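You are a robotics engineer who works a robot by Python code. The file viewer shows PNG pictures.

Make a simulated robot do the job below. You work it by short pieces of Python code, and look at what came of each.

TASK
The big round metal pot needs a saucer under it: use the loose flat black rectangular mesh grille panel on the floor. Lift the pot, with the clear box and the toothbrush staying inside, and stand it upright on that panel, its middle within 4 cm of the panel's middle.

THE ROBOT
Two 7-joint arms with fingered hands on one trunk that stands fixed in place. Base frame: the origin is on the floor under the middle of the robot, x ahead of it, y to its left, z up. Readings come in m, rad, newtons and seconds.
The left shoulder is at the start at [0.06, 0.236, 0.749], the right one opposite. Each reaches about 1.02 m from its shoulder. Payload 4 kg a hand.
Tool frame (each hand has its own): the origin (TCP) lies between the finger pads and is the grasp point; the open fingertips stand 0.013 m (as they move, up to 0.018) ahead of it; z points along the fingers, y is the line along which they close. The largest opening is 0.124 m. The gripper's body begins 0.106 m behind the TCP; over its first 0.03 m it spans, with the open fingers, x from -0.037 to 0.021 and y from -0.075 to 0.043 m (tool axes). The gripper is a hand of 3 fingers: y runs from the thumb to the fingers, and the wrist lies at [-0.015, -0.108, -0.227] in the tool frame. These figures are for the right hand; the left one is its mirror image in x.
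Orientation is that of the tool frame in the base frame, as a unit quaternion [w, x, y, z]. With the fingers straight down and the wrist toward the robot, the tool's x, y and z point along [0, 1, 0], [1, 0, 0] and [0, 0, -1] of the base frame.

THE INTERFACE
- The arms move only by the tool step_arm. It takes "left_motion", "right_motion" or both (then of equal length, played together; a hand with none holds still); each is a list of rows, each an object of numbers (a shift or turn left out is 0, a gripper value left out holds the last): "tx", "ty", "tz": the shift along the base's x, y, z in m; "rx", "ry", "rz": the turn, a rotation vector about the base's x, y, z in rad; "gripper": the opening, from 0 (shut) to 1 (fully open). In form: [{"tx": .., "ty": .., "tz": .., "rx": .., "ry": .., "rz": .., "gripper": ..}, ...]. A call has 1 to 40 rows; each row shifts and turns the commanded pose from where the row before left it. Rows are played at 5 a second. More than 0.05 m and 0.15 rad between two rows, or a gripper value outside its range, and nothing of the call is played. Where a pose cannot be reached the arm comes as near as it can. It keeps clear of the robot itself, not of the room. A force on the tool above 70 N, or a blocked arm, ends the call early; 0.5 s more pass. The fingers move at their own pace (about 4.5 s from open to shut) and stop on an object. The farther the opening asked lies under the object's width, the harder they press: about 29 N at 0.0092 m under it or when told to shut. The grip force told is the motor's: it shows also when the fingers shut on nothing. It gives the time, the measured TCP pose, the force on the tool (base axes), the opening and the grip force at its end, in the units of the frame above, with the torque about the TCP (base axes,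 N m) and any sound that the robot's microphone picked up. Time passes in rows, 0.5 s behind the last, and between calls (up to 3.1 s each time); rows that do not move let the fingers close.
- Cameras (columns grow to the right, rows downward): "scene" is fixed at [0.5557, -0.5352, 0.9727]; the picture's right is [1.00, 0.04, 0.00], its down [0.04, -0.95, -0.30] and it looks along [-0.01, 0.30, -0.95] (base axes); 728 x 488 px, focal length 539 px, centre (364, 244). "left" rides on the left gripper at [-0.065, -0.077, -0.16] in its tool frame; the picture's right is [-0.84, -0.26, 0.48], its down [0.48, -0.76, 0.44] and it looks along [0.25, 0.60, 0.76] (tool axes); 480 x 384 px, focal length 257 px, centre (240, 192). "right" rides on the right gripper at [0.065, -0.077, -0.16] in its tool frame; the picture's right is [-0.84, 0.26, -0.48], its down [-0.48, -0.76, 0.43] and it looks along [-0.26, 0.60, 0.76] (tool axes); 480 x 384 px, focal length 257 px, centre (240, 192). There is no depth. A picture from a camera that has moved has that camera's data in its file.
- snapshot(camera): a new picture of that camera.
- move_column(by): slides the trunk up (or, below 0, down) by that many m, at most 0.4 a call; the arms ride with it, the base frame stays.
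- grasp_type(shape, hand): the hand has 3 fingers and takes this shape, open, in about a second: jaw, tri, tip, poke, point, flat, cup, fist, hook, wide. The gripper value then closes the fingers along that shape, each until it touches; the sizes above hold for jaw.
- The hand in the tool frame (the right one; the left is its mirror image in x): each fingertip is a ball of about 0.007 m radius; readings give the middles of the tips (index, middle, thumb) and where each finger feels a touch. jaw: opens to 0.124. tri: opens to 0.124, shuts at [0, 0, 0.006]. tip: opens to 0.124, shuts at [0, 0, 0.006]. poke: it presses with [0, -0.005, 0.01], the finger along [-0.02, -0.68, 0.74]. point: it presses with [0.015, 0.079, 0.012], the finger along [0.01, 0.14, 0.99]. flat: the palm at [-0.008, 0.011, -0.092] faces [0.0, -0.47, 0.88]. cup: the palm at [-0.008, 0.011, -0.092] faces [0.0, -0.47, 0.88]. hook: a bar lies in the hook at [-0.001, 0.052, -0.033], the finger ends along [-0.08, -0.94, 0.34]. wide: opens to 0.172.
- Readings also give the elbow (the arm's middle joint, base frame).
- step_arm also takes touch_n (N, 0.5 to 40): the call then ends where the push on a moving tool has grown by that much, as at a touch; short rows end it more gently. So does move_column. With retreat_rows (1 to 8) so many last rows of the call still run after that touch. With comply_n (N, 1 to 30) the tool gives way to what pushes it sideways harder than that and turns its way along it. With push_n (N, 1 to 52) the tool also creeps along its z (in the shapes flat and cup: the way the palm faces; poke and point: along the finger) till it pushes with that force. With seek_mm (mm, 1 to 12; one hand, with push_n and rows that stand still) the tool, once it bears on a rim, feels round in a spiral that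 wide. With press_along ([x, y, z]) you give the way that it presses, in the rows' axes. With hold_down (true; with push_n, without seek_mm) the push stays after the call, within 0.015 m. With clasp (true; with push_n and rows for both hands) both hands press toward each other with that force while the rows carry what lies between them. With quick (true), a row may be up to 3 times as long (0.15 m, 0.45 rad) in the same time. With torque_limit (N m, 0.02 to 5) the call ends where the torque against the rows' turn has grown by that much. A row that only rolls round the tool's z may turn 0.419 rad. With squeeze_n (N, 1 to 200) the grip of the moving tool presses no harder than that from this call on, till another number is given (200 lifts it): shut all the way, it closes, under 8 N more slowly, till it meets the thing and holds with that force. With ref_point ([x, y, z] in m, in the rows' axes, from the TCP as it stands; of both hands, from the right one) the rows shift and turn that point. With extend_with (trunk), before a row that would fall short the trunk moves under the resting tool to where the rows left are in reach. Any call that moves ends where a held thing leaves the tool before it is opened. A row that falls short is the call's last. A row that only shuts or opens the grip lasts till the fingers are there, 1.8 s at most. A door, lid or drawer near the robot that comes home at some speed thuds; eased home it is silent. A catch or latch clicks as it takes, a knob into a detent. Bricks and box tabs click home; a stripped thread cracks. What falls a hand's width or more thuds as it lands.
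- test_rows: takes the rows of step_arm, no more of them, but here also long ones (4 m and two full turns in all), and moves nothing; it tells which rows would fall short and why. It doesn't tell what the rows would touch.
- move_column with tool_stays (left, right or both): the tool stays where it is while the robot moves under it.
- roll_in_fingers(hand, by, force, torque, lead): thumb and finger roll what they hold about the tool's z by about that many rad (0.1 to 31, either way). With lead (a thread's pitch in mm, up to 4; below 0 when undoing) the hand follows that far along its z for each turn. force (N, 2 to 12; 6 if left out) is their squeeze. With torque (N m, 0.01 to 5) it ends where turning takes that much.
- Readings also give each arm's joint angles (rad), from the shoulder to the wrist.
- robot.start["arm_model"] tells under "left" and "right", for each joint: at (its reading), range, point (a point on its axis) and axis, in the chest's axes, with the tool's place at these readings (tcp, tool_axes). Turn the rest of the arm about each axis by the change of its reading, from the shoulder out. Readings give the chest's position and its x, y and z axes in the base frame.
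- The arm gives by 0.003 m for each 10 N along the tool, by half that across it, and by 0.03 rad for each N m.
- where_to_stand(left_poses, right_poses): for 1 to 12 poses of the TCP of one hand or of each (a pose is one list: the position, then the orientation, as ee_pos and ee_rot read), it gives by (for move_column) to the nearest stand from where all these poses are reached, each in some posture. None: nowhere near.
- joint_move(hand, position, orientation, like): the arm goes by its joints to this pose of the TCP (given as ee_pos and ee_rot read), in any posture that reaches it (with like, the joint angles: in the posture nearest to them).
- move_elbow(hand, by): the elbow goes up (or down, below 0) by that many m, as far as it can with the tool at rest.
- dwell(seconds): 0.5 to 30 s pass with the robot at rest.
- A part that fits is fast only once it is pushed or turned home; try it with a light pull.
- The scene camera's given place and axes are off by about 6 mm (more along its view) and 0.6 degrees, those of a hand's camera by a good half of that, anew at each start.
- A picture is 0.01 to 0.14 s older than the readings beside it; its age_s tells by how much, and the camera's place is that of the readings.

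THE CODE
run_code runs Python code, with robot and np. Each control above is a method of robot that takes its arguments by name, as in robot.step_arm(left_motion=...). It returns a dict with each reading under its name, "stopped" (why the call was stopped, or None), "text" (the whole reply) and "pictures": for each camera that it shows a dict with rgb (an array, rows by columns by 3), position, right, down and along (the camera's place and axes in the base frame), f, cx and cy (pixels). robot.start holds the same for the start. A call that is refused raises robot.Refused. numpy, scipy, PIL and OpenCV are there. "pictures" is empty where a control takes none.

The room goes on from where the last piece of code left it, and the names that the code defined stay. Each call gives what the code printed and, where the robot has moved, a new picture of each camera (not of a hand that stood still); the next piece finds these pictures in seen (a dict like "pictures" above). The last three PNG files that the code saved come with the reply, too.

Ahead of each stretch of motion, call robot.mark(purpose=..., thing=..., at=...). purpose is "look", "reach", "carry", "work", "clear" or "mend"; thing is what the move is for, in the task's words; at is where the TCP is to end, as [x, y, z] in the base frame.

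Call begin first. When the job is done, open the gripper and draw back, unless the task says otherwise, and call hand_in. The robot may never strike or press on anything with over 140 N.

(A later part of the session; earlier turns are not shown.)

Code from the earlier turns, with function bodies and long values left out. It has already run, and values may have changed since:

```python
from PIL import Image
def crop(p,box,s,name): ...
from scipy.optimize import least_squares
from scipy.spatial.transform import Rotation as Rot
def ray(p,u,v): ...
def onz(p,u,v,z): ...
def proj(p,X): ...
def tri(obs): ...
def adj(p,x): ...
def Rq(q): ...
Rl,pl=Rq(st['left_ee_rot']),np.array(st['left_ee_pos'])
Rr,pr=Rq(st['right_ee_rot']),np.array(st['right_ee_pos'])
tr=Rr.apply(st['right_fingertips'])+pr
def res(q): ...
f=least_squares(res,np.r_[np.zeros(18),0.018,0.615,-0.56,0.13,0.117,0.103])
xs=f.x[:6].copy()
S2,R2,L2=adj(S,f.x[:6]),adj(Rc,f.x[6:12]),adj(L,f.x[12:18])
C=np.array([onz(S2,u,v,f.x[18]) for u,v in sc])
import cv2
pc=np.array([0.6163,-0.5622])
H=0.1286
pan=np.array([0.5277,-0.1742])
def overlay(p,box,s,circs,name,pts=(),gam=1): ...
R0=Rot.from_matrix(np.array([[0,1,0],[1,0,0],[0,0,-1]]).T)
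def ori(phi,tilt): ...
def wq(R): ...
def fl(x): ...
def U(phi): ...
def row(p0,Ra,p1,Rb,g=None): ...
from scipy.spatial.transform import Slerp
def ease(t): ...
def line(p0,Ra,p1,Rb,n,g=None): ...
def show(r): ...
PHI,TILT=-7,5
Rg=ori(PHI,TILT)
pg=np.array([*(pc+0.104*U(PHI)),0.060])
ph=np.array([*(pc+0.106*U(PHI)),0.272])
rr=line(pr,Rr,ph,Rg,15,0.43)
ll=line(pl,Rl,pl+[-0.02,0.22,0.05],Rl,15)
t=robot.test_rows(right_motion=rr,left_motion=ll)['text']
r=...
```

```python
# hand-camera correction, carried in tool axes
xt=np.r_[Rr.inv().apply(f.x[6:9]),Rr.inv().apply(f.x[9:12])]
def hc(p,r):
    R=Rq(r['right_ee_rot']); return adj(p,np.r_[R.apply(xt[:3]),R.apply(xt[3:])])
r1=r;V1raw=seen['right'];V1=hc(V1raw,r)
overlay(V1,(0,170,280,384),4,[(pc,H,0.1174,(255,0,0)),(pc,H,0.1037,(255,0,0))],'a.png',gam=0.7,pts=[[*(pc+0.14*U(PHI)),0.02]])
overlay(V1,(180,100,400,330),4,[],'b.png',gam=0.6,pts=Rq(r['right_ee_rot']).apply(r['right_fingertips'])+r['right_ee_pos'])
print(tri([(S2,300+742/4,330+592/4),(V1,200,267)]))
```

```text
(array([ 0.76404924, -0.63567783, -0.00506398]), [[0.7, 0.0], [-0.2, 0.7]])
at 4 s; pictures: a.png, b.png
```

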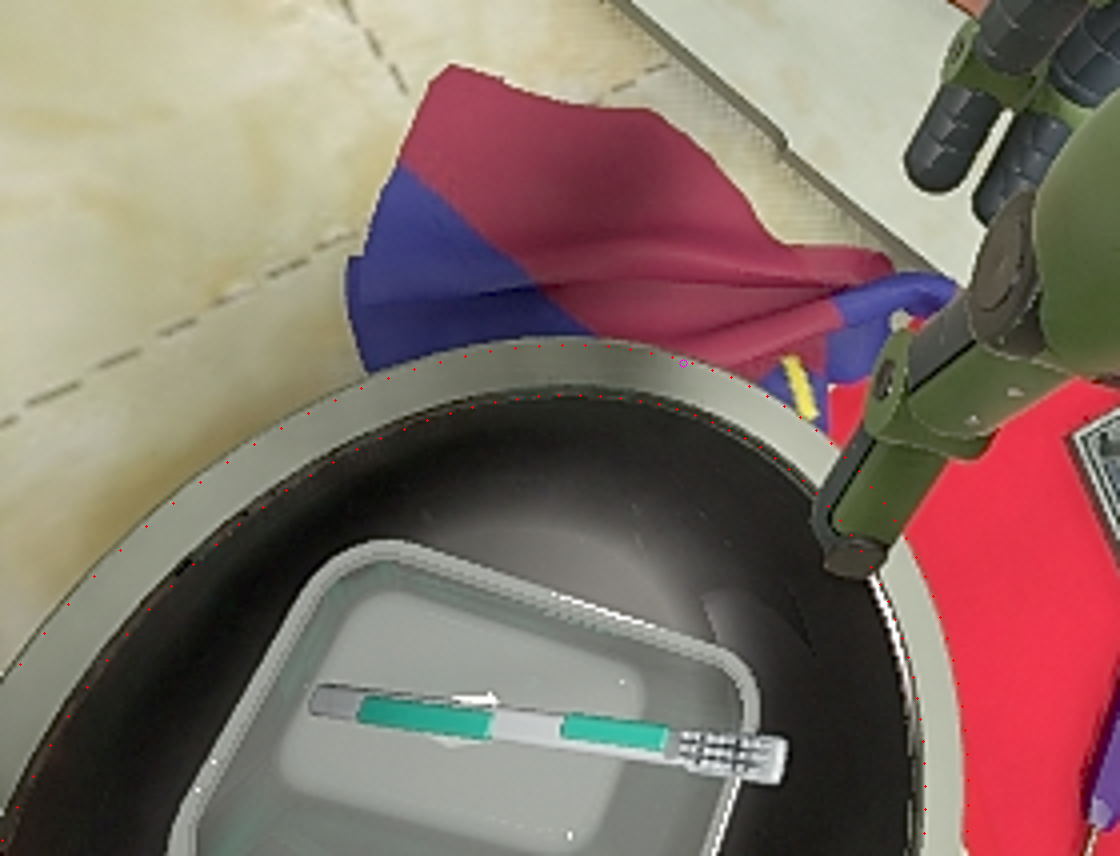

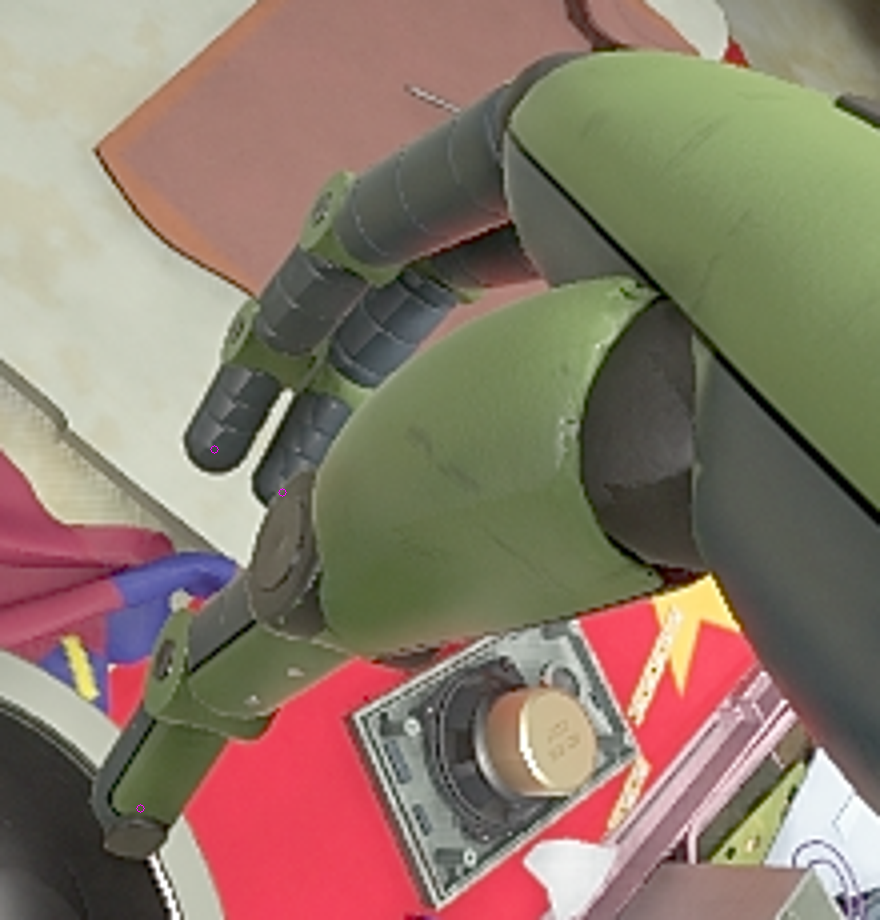

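```python
def tool_pt(V,r,u,v,x):
    o,d=ray(V,u,v);R=Rq(r['right_ee_rot']);o=R.inv().apply(o-r['right_ee_pos']);d=R.inv().apply(d)
    return (o+d*(x-o[0])/d[0]).round(4)
for n,a,x in [('thumb IP',(165,660),0.0122),('thumb MCP',(280,555),0.0186),('idx PIP',(323,212),0.0186),('idx DIP',(237,330),0.0172),('bulge',(440,345),0.01),('bulge',(350,420),0.01)]:
    print(n,tool_pt(V1,r1,180+a[0]/4,100+a[1]/4,x))
robot.mark(purpose='reach',thing='big round metal pot',at=fl(pg))
r=robot.move_column(by=-0.105);print(r['text'])
```

```text
thumb IP [ 0.0122 -0.0184 -0.0162]
thumb MCP [ 0.0186 -0.0183 -0.0614]
idx PIP [ 0.0186  0.0595 -0.0407]
idx DIP [ 0.0172  0.0504 -0.0109]
bulge [ 0.01    0.0133 -0.0738]
bulge [ 0.01    0.0109 -0.0537]
clock: 6.3
left_ee_pos: [0.6138, 0.1681, 0.2308]
left_ee_rot: [-0.001, 0.707, 0.707, 0.0]
left_wrist_force: [-0.2, -0.6, -0.7]
left_ft_torque: [-0.01, 0.02, -0.01]
left_gripper_width: 0.1239
left_grasp_force: 0.1
left_shape: jaw
left_fingertips: [[-0.0091, 0.0688, 0.0051], [0.0091, 0.0695, 0.0048], [0.0006, -0.0694, 0.0022]]
left_joint angles: [-0.209, 1.054, -0.272, 1.993, 0.265, -0.531, -0.243]
left_elbow: [0.4173, 0.2273, 0.8198]
right_ee_pos: [0.7204, -0.5743, 0.1693]
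right_ee_rot: [-0.032, 0.748, 0.662, -0.029]
right_wrist_force: [-0.2, -0.3, 0.3]
right_ft_torque: [0.01, -0.04, -0.01]
right_gripper_width: 0.0518
right_grasp_force: 0.1
right_shape: jaw
right_fingertips: [[0.0086, 0.0332, 0.0045], [-0.0086, 0.0325, 0.0051], [0.0, -0.034, 0.007]]
right_joint angles: [0.675, 1.222, 0.129, 1.038, -0.33, 0.206, -0.356]
right_elbow: [0.3644, -0.4937, 0.6544]
trunk travel left (down, up): [-0.007, 0.583]
chest position: [0.0022, -0.0007, 0.6423]
chest axes: [[1.0, 0.0, -0.0027], [0.0, 1.0, 0.0011], [0.0027, -0.0011, 1.0]]
at 6 s; pictures: scene, right, left
```

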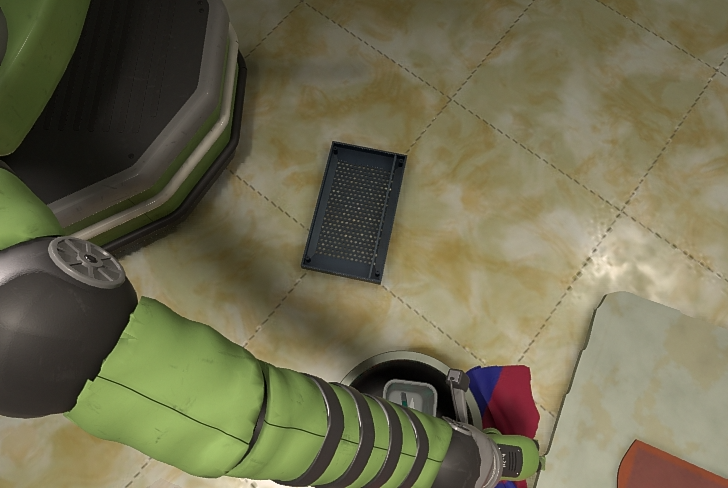

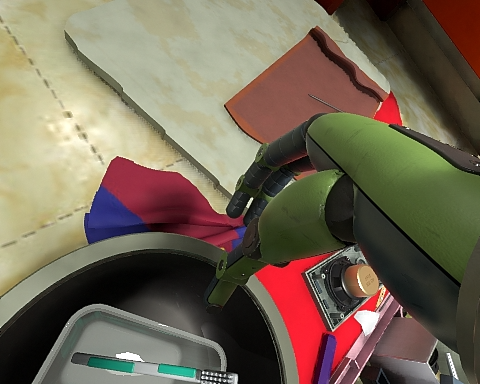

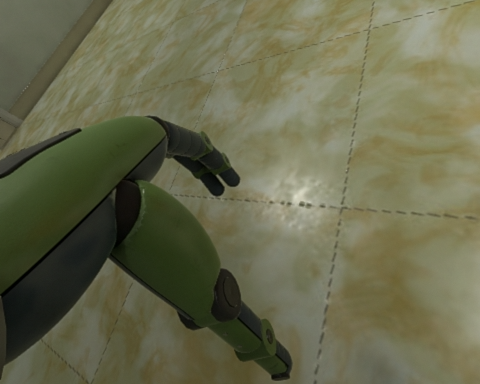

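```python
r2=r;V2raw=seen['right'];V2=hc(V2raw,r)
overlay(V2,(0,130,380,384),3,[(pc,H,0.1174,(255,0,0)),(pc,H,0.1037,(255,0,0))],'a.png',gam=0.7)
overlay(R2,(170,130,390,384),4,[],'b.png',gam=0.6,pts=tr)
overlay(V2,(170,130,390,384),4,[],'c.png',gam=0.6,pts=Rq(r['right_ee_rot']).apply(r['right_fingertips'])+r['right_ee_pos'])
X,e=tri([(S2,345+450/6,135/6),(L2,365/3,90+370/3)]);print('CMC',Rl.inv().apply(X-pl).round(4),e)
```

```text
CMC [-0.0081 -0.0222 -0.1125] [[0.1, 1.0], [-3.8, 1.2]]
at 6 s; pictures: a.png, b.png, c.png
```

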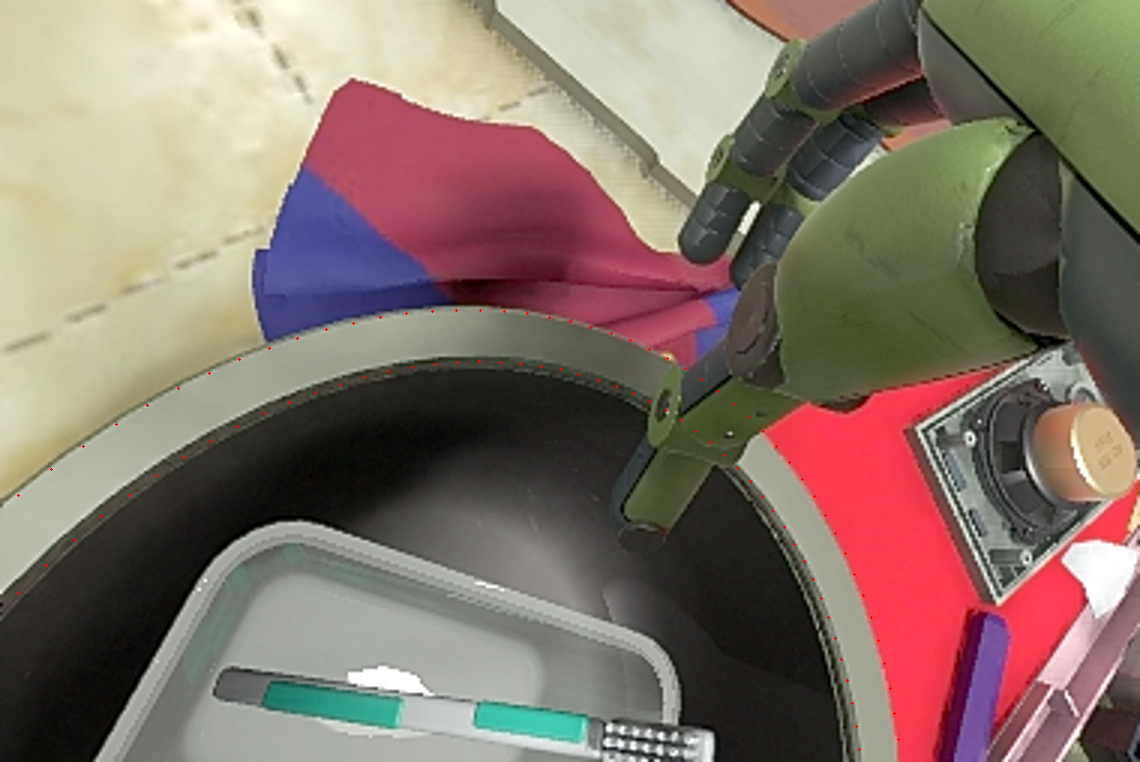

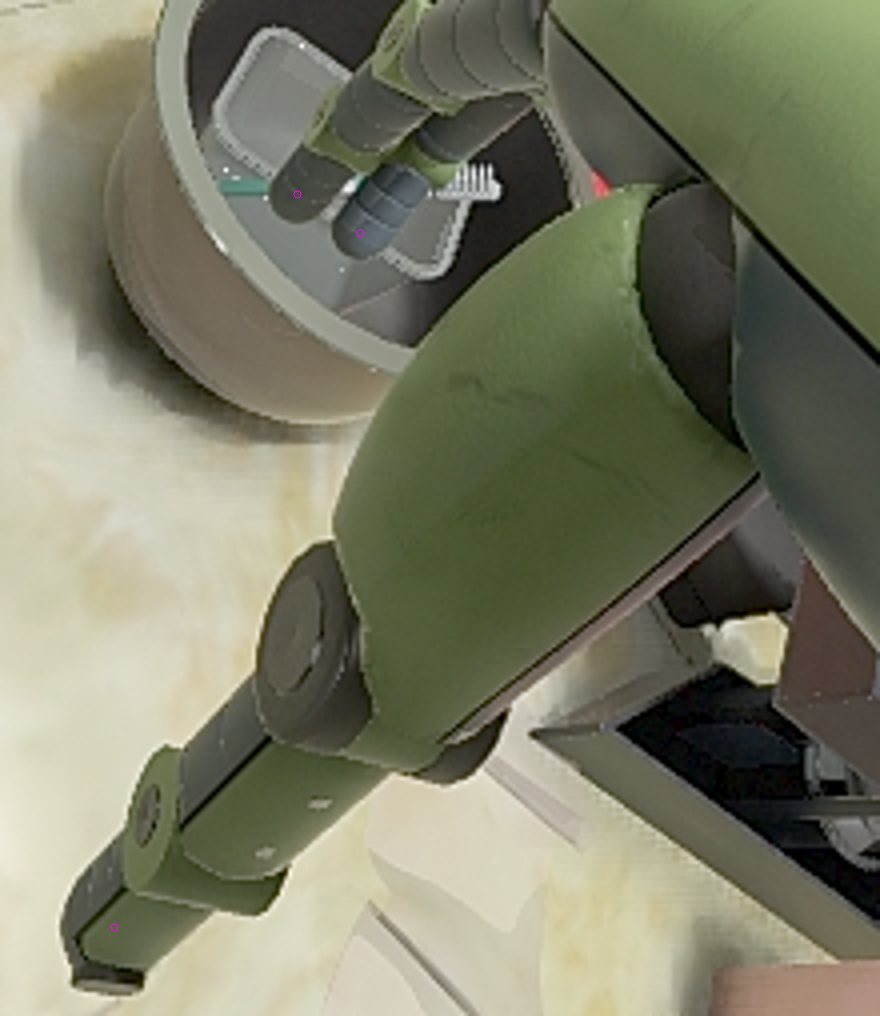

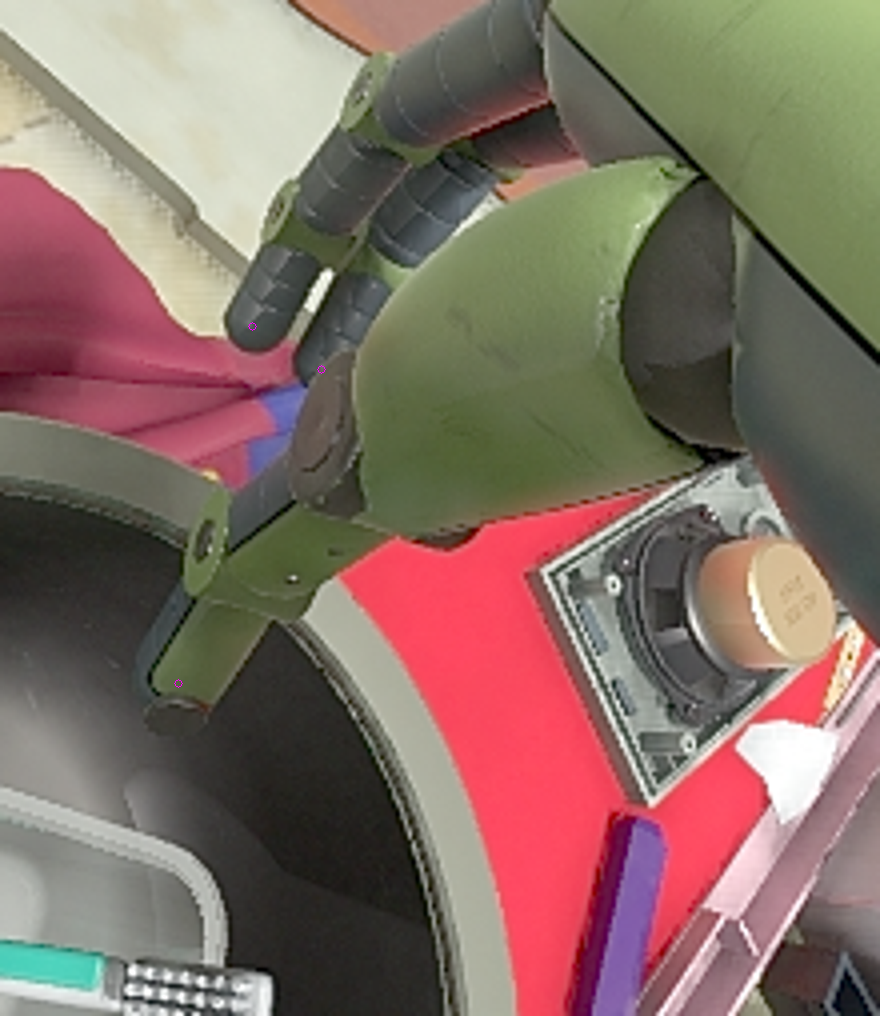

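```python
pg=np.array([*(pc+0.0975*U(PHI)),0.062])
p_now=np.array(r['right_ee_pos'])
pm=np.array([*(pc+0.1025*U(PHI)),0.125])
n=10;s=ease(np.linspace(0,1,n+1));zs=p_now[2]+(pg[2]-p_now[2])*s
path=np.c_[[np.interp(zs,[pg[2],pm[2],p_now[2]],[pg[i],pm[i],p_now[i]]) for i in range(3)]].T
rr=[row(path[i],Rg,path[i+1],Rg) for i in range(n)]
t=robot.test_rows(right_motion=rr)['text'];print(t)
if 'every row is in reach' in t:
    robot.mark(purpose='reach',thing='big round metal pot',at=fl(pg))
    r=robot.step_arm(right_motion=rr,touch_n=6);show(r)
```

```text
every row is in reach
right fingertips at the last pose, as now bent (base frame): [[0.748, -0.57, 0.053], [0.745, -0.587, 0.054], [0.679, -0.57, 0.057]]
clock: 11.5
right_ee_pos: [0.7142, -0.5746, 0.0615]
right_ee_rot: [-0.032, 0.748, 0.662, -0.029]
right_wrist_force: [0.8, 0.2, -0.2]
right_ft_torque: [0.02, 0.01, 0.0]
right_gripper_width: 0.0531
right_grasp_force: 0.0
right_shape: jaw
right_fingertips: [[0.0086, 0.0332, 0.0045], [-0.0086, 0.0325, 0.0051], [-0.0013, -0.0353, 0.0065]]
right_joint angles: [0.738, 1.494, 0.208, 0.756, -0.353, 0.223, -0.461]
right_elbow: [0.3597, -0.4782, 0.5463]
right joints allow a turn about the tool's z of: [1.222, -0.349]
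trunk travel left (down, up): [-0.007, 0.583]
chest position: [0.0021, -0.0007, 0.6423]
chest axes: [[1.0, 0.0, -0.0027], [0.0, 1.0, 0.001], [0.0027, -0.001, 1.0]]
at 11 s; pictures: scene, right
```

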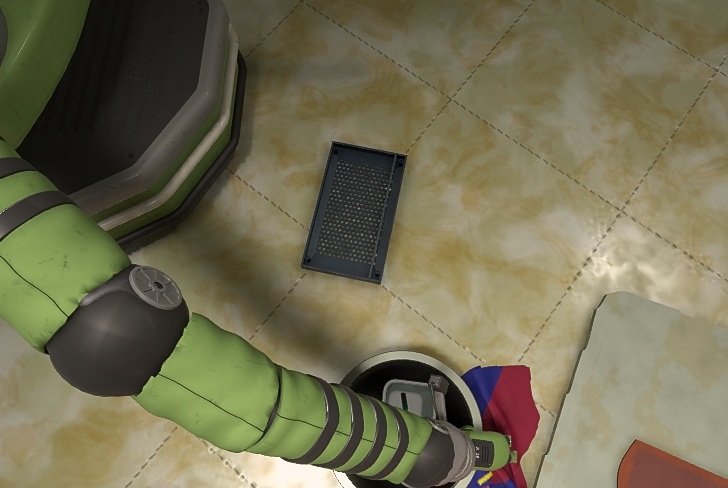

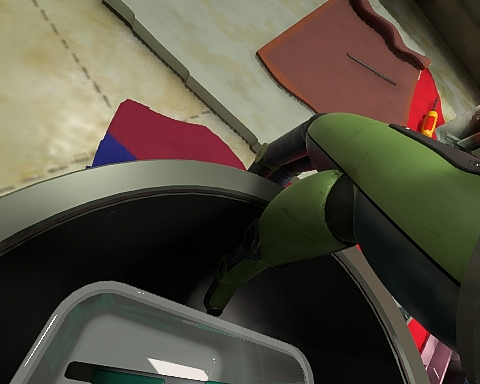

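```python
r3=r;V3=hc(seen['right'],r)
overlay(V3,(0,100,480,384),2,[(pc,H,0.1174,(255,0,0)),(pc,H,0.1037,(255,0,0))],'a.png',gam=0.6)
r=robot.step_arm(right_motion=[{'gripper':0.0},{},{},{}]);show(r)
V4=hc(r['pictures']['right'],r) if 'right' in r['pictures'] else hc(robot.snapshot(camera='right')['pictures']['right'],r);r4=r
overlay(V4,(0,100,480,384),2,[(pc,H,0.1174,(255,0,0)),(pc,H,0.1037,(255,0,0))],'b.png',gam=0.6)
```

```text
clock: 15.4
right_ee_pos: [0.7144, -0.5742, 0.0612]
right_ee_rot: [-0.026, 0.748, 0.662, -0.025]
right_wrist_force: [0.0, -0.3, -0.4]
right_mean force: [0.09, 0.06, -0.03]
right_ft_torque: [-0.13, -0.5, 0.02]
right_gripper_width: 0.0084
right_grasp_force: 28.7
right_shape: jaw
right_fingertips: [[0.0089, 0.0, 0.0041], [-0.0134, -0.0017, 0.0049], [-0.0022, -0.0174, 0.0094]]
right_touch: [[0.0091, -0.0043, 0.003], [-0.0126, -0.0059, 0.0041], [0.0009, -0.0044, -0.0156]]
right_joint angles: [0.745, 1.487, 0.211, 0.78, -0.354, 0.194, -0.463]
right_elbow: [0.3569, -0.4828, 0.549]
right joints allow a turn about the tool's z of: [1.222, -0.349]
trunk travel left (down, up): [-0.007, 0.583]
chest position: [0.0023, -0.0008, 0.6423]
chest axes: [[1.0, 0.0, -0.0029], [0.0, 1.0, 0.0012], [0.0029, -0.0012, 1.0]]
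at 15 s; pictures: scene, right, a.png, b.png
```

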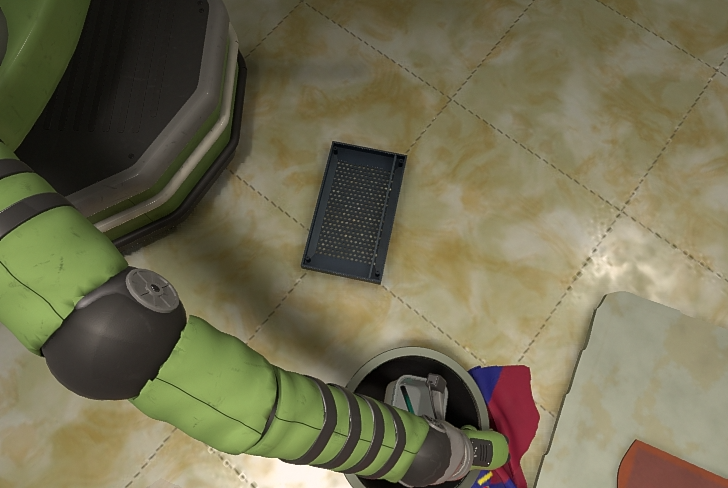

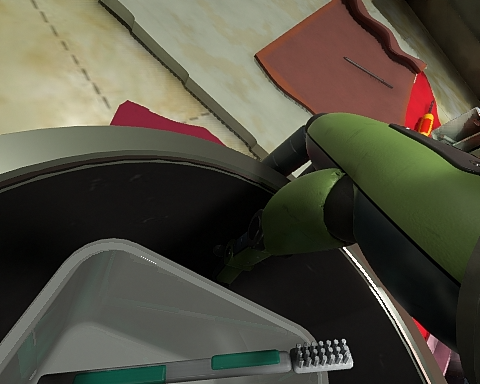

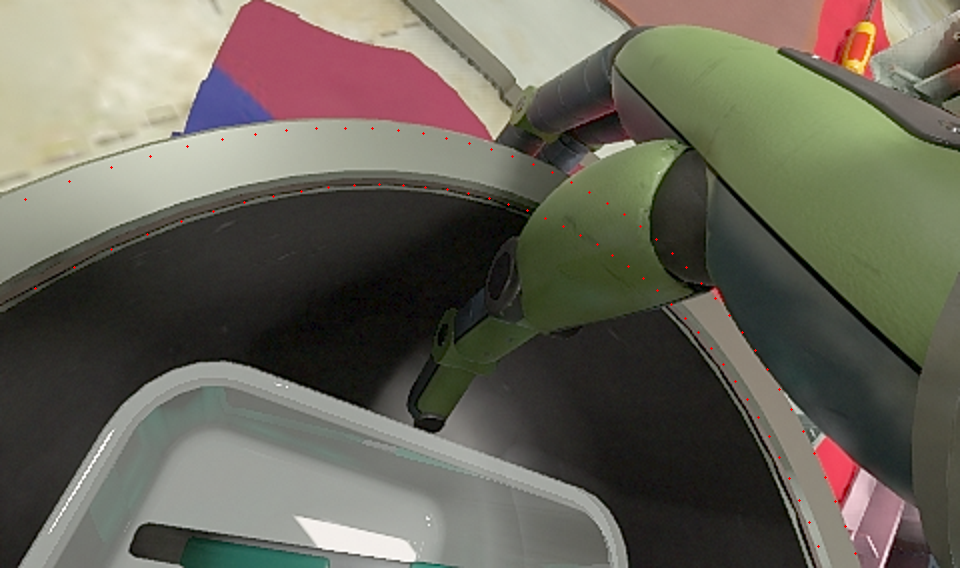

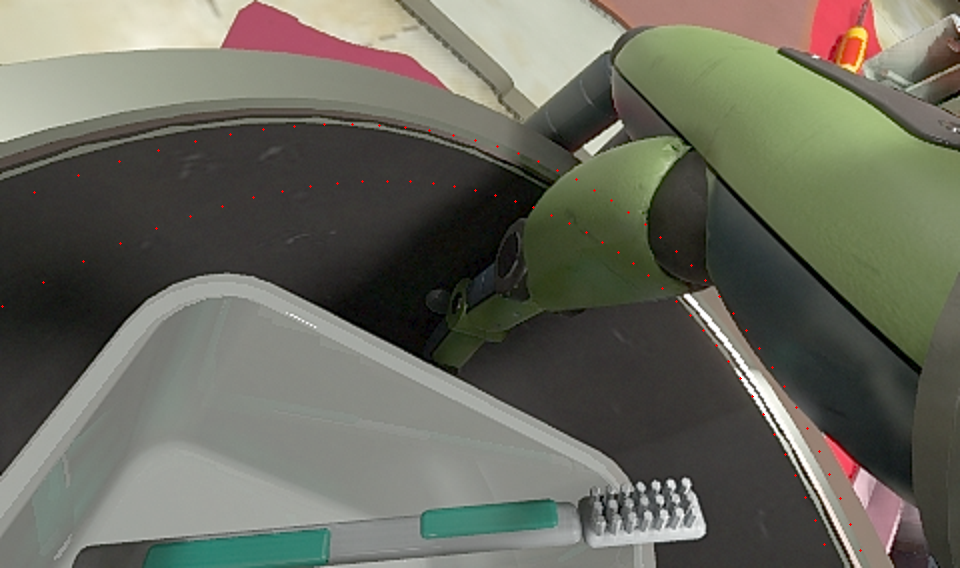

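```python
Sx=adj(seen['scene'],xs);V4=hc(seen['right'],r)
overlay(Sx,(320,330,520,488),5,[(pc,H,0.1174,(255,0,0))],'a.png',gam=0.7)
overlay(V4,(0,0,480,384),2,[],'b.png',gam=0.6,pts=Rq(r['right_ee_rot']).apply(r['right_touch'])+r['right_ee_pos'])
```

```text
at 15 s; pictures: a.png, b.png
```

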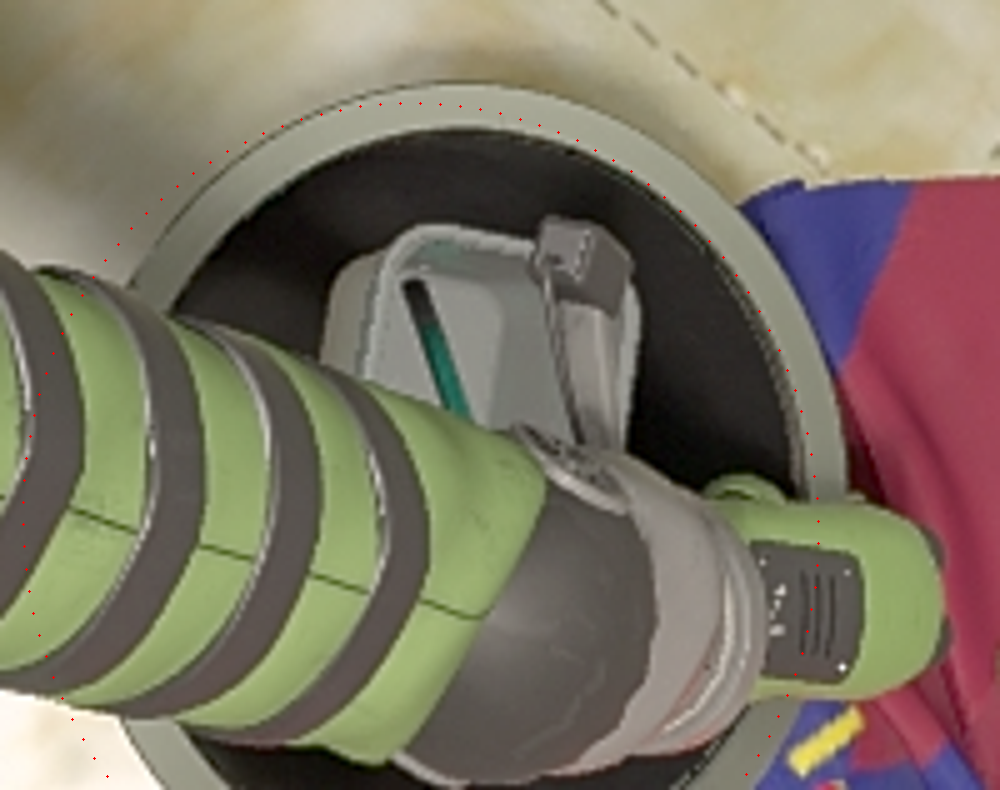

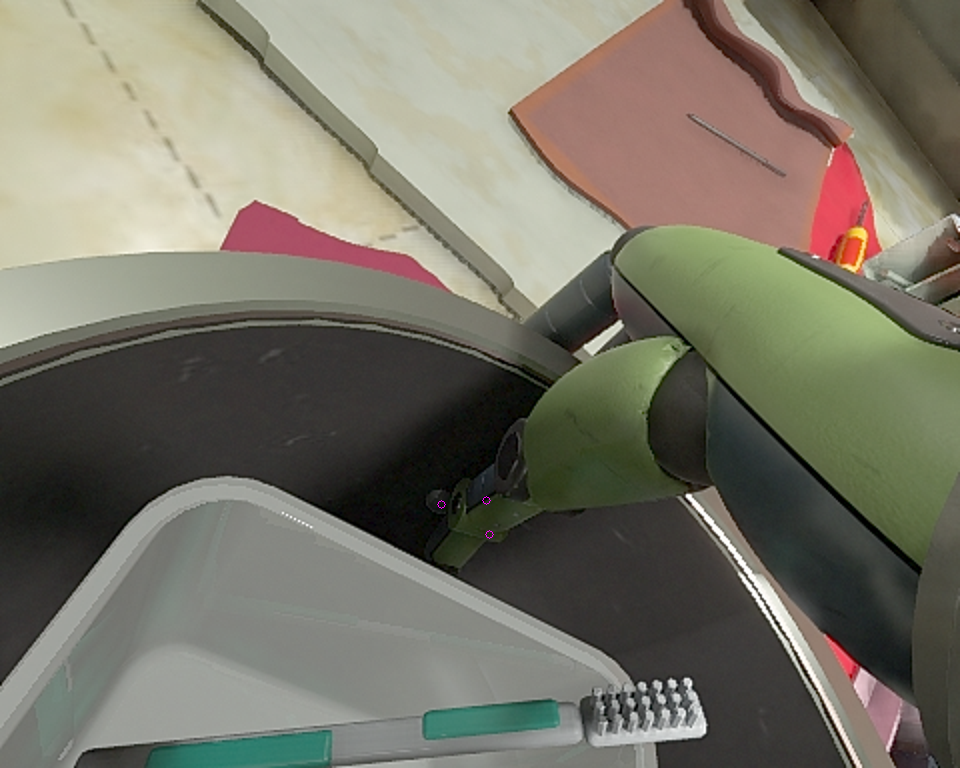

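```python
def fitrim(obs,x0):
    def res(q):
        c=q[:3];n=Rot.from_rotvec([q[3],q[4],0]).apply([0,0,1]);o=[]
        for p,pts,R,w in obs:
            for u,v in pts:
                a,d=ray(p,u,v);X=a+d*((c-a)@n)/(d@n);o.append((np.linalg.norm(X-c)-R)*w)
        return o
    f=least_squares(res,x0);return f.x,np.round(np.array(f.fun)*1000,1)
s_o=[(320+x/5,330+y/5) for x,y in[(128,287),(200,187),(300,118),(380,90),(460,82),(560,98),(660,142),(740,205),(805,300),(838,390),(849,480),(800,705),(755,775),(125,722),(160,785)]]
s_i=[(320+x/5,330+y/5) for x,y in[(172,310),(240,215),(330,155),(450,128),(560,142),(660,197),(740,280),(790,380),(806,480),(190,742),(220,785)]]
h_o=[(x/2,y/2) for x,y in[(5,267),(100,254),(220,250),(330,260),(440,288),(520,322),(575,358),(725,497),(800,597),(862,700),(890,760)]]
h_i=[(x/2,y/2) for x,y in[(5,347),(100,320),(200,304),(300,299),(400,312),(480,338),(550,372)]]
x,e=fitrim([(Sx,s_o,0.1174,1),(Sx,s_i,0.1037,1),(V4,h_o,0.1178,1)],[0.62,-0.56,0.15,0,0.1]);print(x.round(4),np.degrees(x[3:]),e)
x_,e=fitrim([(Sx,s_o,0.1174,1),(Sx,s_i,0.1037,1)],[0.62,-0.56,0.15,0,0.1]);print(x_.round(4),np.degrees(x_[3:]),e)
x_,e=fitrim([(V4,h_o,0.1178,1)],[0.62,-0.56,0.15,0,0.1]);print(x_.round(4),np.degrees(x_[3:]),e)
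Rp=Rot.from_rotvec([x[3],x[4],0]);print('bottom centre',x[:3]+Rp.apply([0,0,-H]))
print('box corner',tri([(Sx,320+632/5,330+280/5),(V4,225/2,485/2)]))
```

```text
[ 0.6292 -0.558   0.1531  0.0839  0.2308] [ 4.8071187  13.22146723] [-0.3  0.7  0.1 -0.2 -0.7 -1.4 -0.9  0.6  0.9  0.9  0.  -1.4 -2.  -1.7
 -0.6 -0.9  0.6  0.5 -0.3 -0.2 -0.8 -0.2  0.6 -0.  -0.1  1.1 -0.3 -0.1
 -0.   0.1  0.2  0.8 -0.4 -0.6  0.4  1.  -0.6]
[ 0.629  -0.5578  0.1471  0.1123  0.201 ] [ 6.43492464 11.51414369] [-0.6  0.8  0.5  0.3 -0.2 -1.1 -0.8  0.4  0.6  0.6 -0.  -0.3 -0.6 -1.5
 -0.  -1.3  0.6  0.8  0.2  0.2 -0.7 -0.3  0.5  0.1  0.3  1.7]
[ 0.6361 -0.4763  0.135  -0.4922  0.2964] [-28.1981459   16.98369035] [-0.1  0.2 -0.1 -0.1 -0.   0.4 -0.3 -0.1  0.1  0.2 -0.2]
bottom centre [ 0.59984943 -0.54727664  0.02838675]
box corner (array([ 0.67709705, -0.49734841,  0.141614  ]), [[-0.2, 1.0], [-4.6, -2.7]])
at 15 s; pictures: none, as the robot has not moved
```

```python
p_cmd=pg.copy();R_cmd=Rg
p1=p_cmd+[0,0,0.065];R1=Rot.from_rotvec(np.radians([-4.5,-11.5,0]))*R_cmd
rr=line(p_cmd,R_cmd,p1,R1,9)+[{},{}]
t=robot.test_rows(right_motion=rr+[row(p1,R1,[*(pan+0.1*U(PHI)),0.125],R1),{'tz':-0.045}])['text'];print(t)
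if 'every row is in reach' in t:
    robot.mark(purpose='carry',thing='big round metal pot',at=fl([*(pan+0.105*U(PHI)),0.082]))
    r=robot.step_arm(right_motion=rr);show(r);p_cmd,R_cmd=p1,R1
```

```text
every row is in reach
right fingertips at the last pose, as now bent (base frame): [[0.629, -0.179, 0.074], [0.625, -0.2, 0.075], [0.613, -0.186, 0.068]]
clock: 21.9
right_ee_pos: [0.7141, -0.5741, 0.1264]
right_ee_rot: [0.061, 0.749, 0.66, 0.02]
right_wrist_force: [-0.8, -0.1, -5.3]
right_mean force: [-0.14, 0.06, -5.11]
right_ft_torque: [-0.12, -0.52, 0.02]
right_gripper_width: 0.0059
right_grasp_force: 29.1
right_shape: jaw
right_fingertips: [[0.0063, -0.0011, 0.0039], [-0.0071, -0.001, 0.0056], [-0.0031, -0.018, 0.009]]
right_touch: [[0.0067, -0.0038, 0.0038], [-0.0068, -0.0056, 0.004], [-0.0007, -0.0032, -0.017]]
right_joint angles: [0.766, 1.264, 0.18, 1.182, -0.358, -0.169, -0.443]
right_elbow: [0.3486, -0.5121, 0.6317]
right joints allow a turn about the tool's z of: [0.873, -1.047]
trunk travel left (down, up): [-0.007, 0.583]
chest position: [0.0022, -0.0008, 0.6423]
chest axes: [[1.0, 0.0, -0.0029], [0.0, 1.0, 0.0013], [0.0029, -0.0013, 1.0]]
at 22 s; pictures: scene, right
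```

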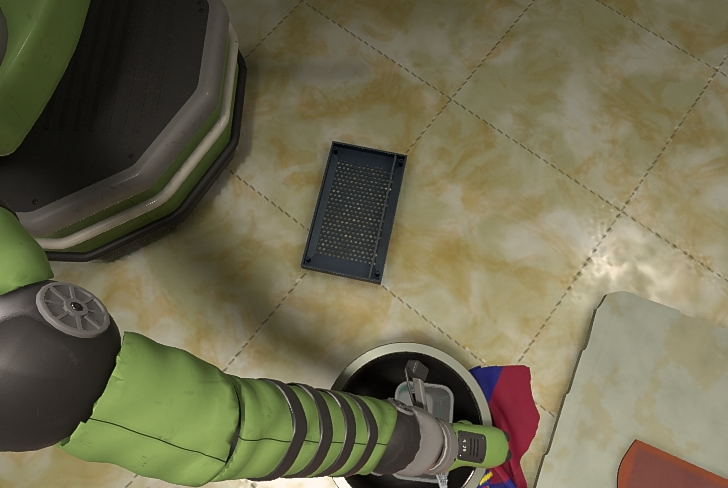

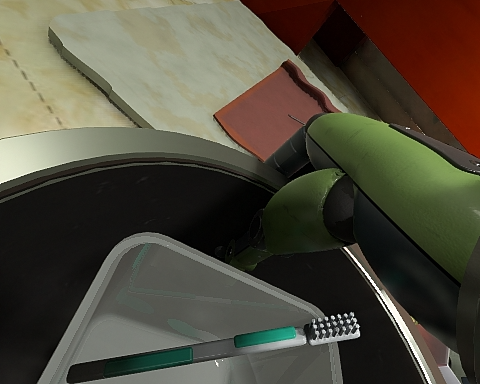

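```python
def topose(r): return np.array(r['right_ee_pos']),Rq(r['right_ee_rot'])
p4,R4=topose(r4);c_t=R4.inv().apply(x[:3]-p4);n_t=R4.inv().apply(Rp.apply([0,0,1]))
def circ(c,n,R,k=90):
    a=np.cross(n,[0,1,0]);a/=np.linalg.norm(a);b=np.cross(n,a);t=np.linspace(0,2*np.pi,k,endpoint=False)
    return c+R*(np.outer(np.cos(t),a)+np.outer(np.sin(t),b))
def ov2(p,box,s,X,name,gam=0.7):
    im=Image.fromarray((255*(p['rgb']/255.)**gam).astype(np.uint8)).crop(box); im=np.array(im.resize((im.width*s,im.height*s),Image.BICUBIC))
    X=X[(X-p['position'])@np.array(p['along'])>0.01]
    for u,v in (proj(p,X)-box[:2])*s: cv2.circle(im,(int(u),int(v)),2,(255,0,0),-1)
    Image.fromarray(im).save(name)
r5=r;p5,R5=topose(r);c=p5+R5.apply(c_t);nn=R5.apply(n_t);print(c,nn)
S5=adj(seen['scene'],xs);V5=hc(seen['right'],r)
ov2(S5,(320,330,520,488),5,circ(c,nn,0.1174),'a.png');ov2(V5,(0,0,480,384),2,circ(c,nn,0.1178),'b.png',0.6)
```

```text
[ 0.61380111 -0.55176242  0.19995511] [ 0.04784258 -0.01341618  0.99876478]
at 22 s; pictures: a.png, b.png
```

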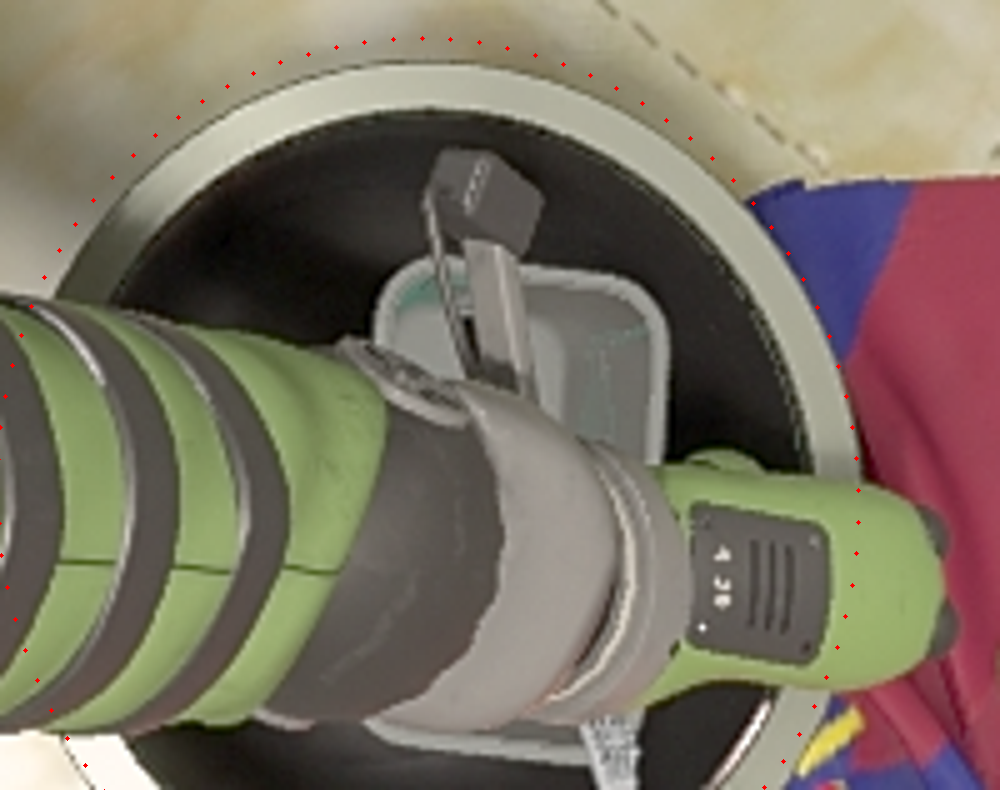

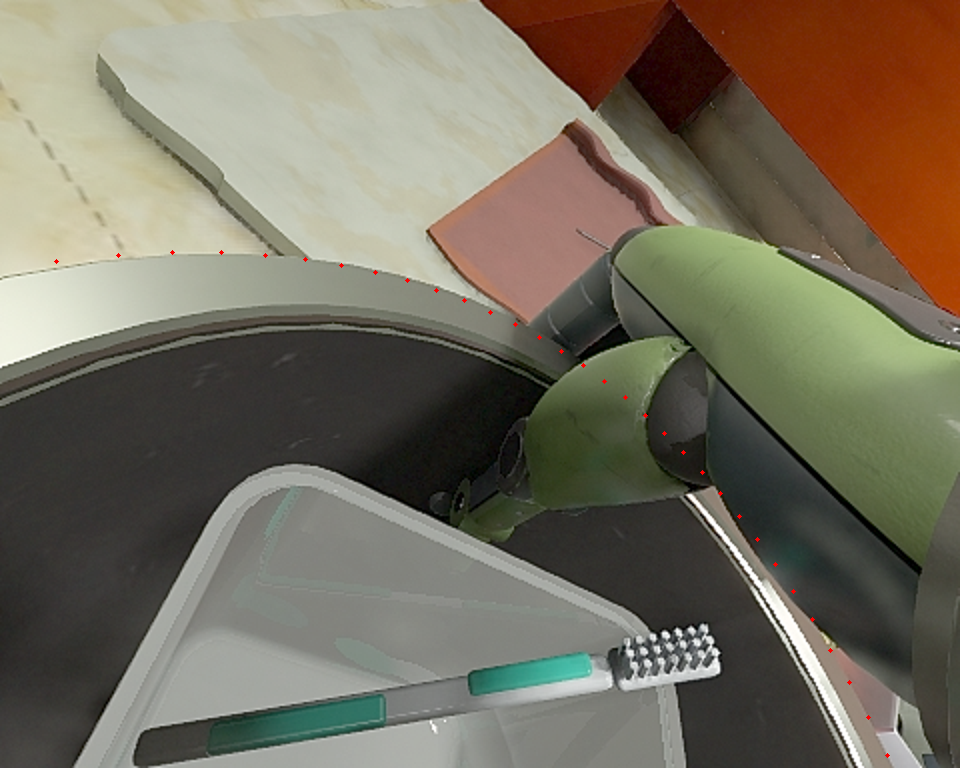

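```python
s_o=[(320+x/5,330+y/5) for x,y in[(58,297),(130,190),(220,115),(320,73),(420,60),(530,75),(640,122),(745,210),(805,295),(843,380),(861,475),(832,700),(792,780),(62,738),(95,788)]]
s_i=[(320+x/5,330+y/5) for x,y in[(110,303),(170,222),(250,157),(340,119),(430,108),(540,127),(640,182),(730,270),(790,370),(810,460),(780,692),(718,785),(120,735),(155,788)]]
h_o=[(x/2,y/2) for x,y in[(5,278),(100,261),(220,254),(330,260),(440,286),(520,321),(570,354),(720,495),(800,603),(850,685),(890,762)]]
x5,e=fitrim([(S5,s_o,0.1174,1),(S5,s_i,0.1037,1),(V5,h_o,0.1178,1)],[0.62,-0.56,0.2,0,0.0]);print(x5.round(4),np.degrees(x5[3:]),e)
Rp=Rot.from_rotvec([x5[3],x5[4],0]);bc=x5[:3]+Rp.apply([0,0,-H]);print('bottom centre',bc)
c_t=R5.inv().apply(x5[:3]-p5);n_t=R5.inv().apply(Rp.apply([0,0,1]))
dR=Rp.inv();off=dR.apply(bc-p5);print('offset',off)
p_set=np.array([*pan,0.021])-off;print('set',p_set)
p2=p_set+[0,0,0.018];R2c=dR*R_cmd
n=20;tt=np.linspace(0,1,n+1);s=ease(tt);sl=Slerp([0,1],Rot.concatenate([R_cmd,R2c]))
path=p_cmd+np.outer(s,p2-p_cmd);path[:,2]=p_cmd[2]+(p2[2]-p_cmd[2])*ease(np.clip((tt-0.5)/0.5,0,1))
rr=[row(path[i],sl(s[i]),path[i+1],sl(s[i+1])) for i in range(n)]
print(robot.test_rows(right_motion=rr+[{'tz':-0.03},{'tz':0.15}])['text'])
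```

```text
[ 0.6157 -0.5583  0.2015  0.0513  0.0663] [2.93817278 3.79922437] [-1.3 -0.3  0.5  0.5  0.1 -0.5 -0.8 -0.9 -0.7 -0.2 -0.6 -0.3 -0.1 -1.2
 -1.7 -0.8 -0.5  0.2  0.6  0.5  0.1 -1.2 -1.2  0.3 -0.5 -0.1 -1.  -0.7
  0.2 -0.4 -0.  -0.1  0.5  0.9  1.1 -0.1 -1.3 -0.2  0.6  0.4]
bottom centre [ 0.60716543 -0.55175426  0.07331565]
offset [-0.1031458   0.01941565 -0.06112494]
set [ 0.6308458  -0.19361565  0.08212494]
every row is in reach
right fingertips at the last pose, as now bent (base frame): [[0.634, -0.187, 0.214], [0.632, -0.203, 0.214], [0.616, -0.194, 0.207]]
at 25 s; pictures: scene
```

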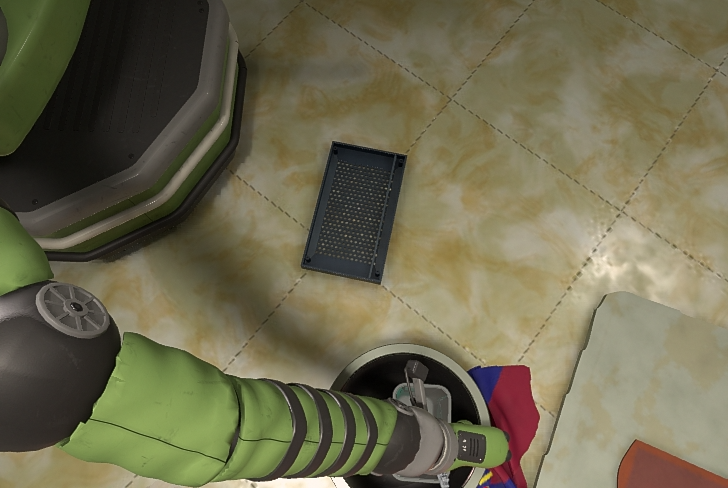

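```python
robot.mark(purpose='carry',thing='big round metal pot',at=fl(p_set))
r=robot.step_arm(right_motion=rr);show(r);p_cmd,R_cmd=p2,R2c
r6=r;p6,R6=topose(r);c=p6+R6.apply(c_t);nn=R6.apply(n_t);print(c,nn)
def pics(r):
    g=lambda k: r['pictures'][k] if k in r['pictures'] else robot.snapshot(camera=k)['pictures'][k]
    return adj(g('scene'),xs),hc(g('right'),r)
S6,V6=pics(r)
ov2(S6,(255,110,455,300),5,np.r_[circ(c,nn,0.1174),C],'a.png');ov2(V6,(0,0,480,384),2,circ(c,nn,0.1178),'b.png',0.6)
```

```text
clock: 29.9
right_ee_pos: [0.6312, -0.1929, 0.0994]
right_ee_rot: [0.104, 0.745, 0.659, 0.028]
right_wrist_force: [1.1, -0.1, -5.1]
right_ft_torque: [-0.15, -0.49, 0.0]
right_gripper_width: 0.005
right_grasp_force: 28.4
right_shape: jaw
right_fingertips: [[0.0071, 0.0031, 0.0056], [-0.0085, 0.0004, 0.0066], [-0.001, -0.0141, 0.0094]]
right_touch: [[0.0075, -0.0013, 0.0049], [-0.0077, -0.0039, 0.0056], [0.0019, -0.0001, -0.0164]]
right_joint angles: [0.147, 1.398, 0.019, 1.773, 0.34, -1.004, -0.557]
right_elbow: [0.4526, -0.2999, 0.6521]
right joints allow a turn about the tool's z of: [5.236, -4.189]
trunk travel left (down, up): [-0.007, 0.583]
chest position: [0.0023, -0.0003, 0.6437]
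chest axes: [[1.0, 0.0, -0.0029], [0.0, 1.0, 0.0002], [0.0029, -0.0002, 1.0]]
[ 0.52782066 -0.1735861   0.16654605] [-0.00261047  0.00309053  0.99999182]
at 30 s; pictures: scene, right, a.png, b.png
```

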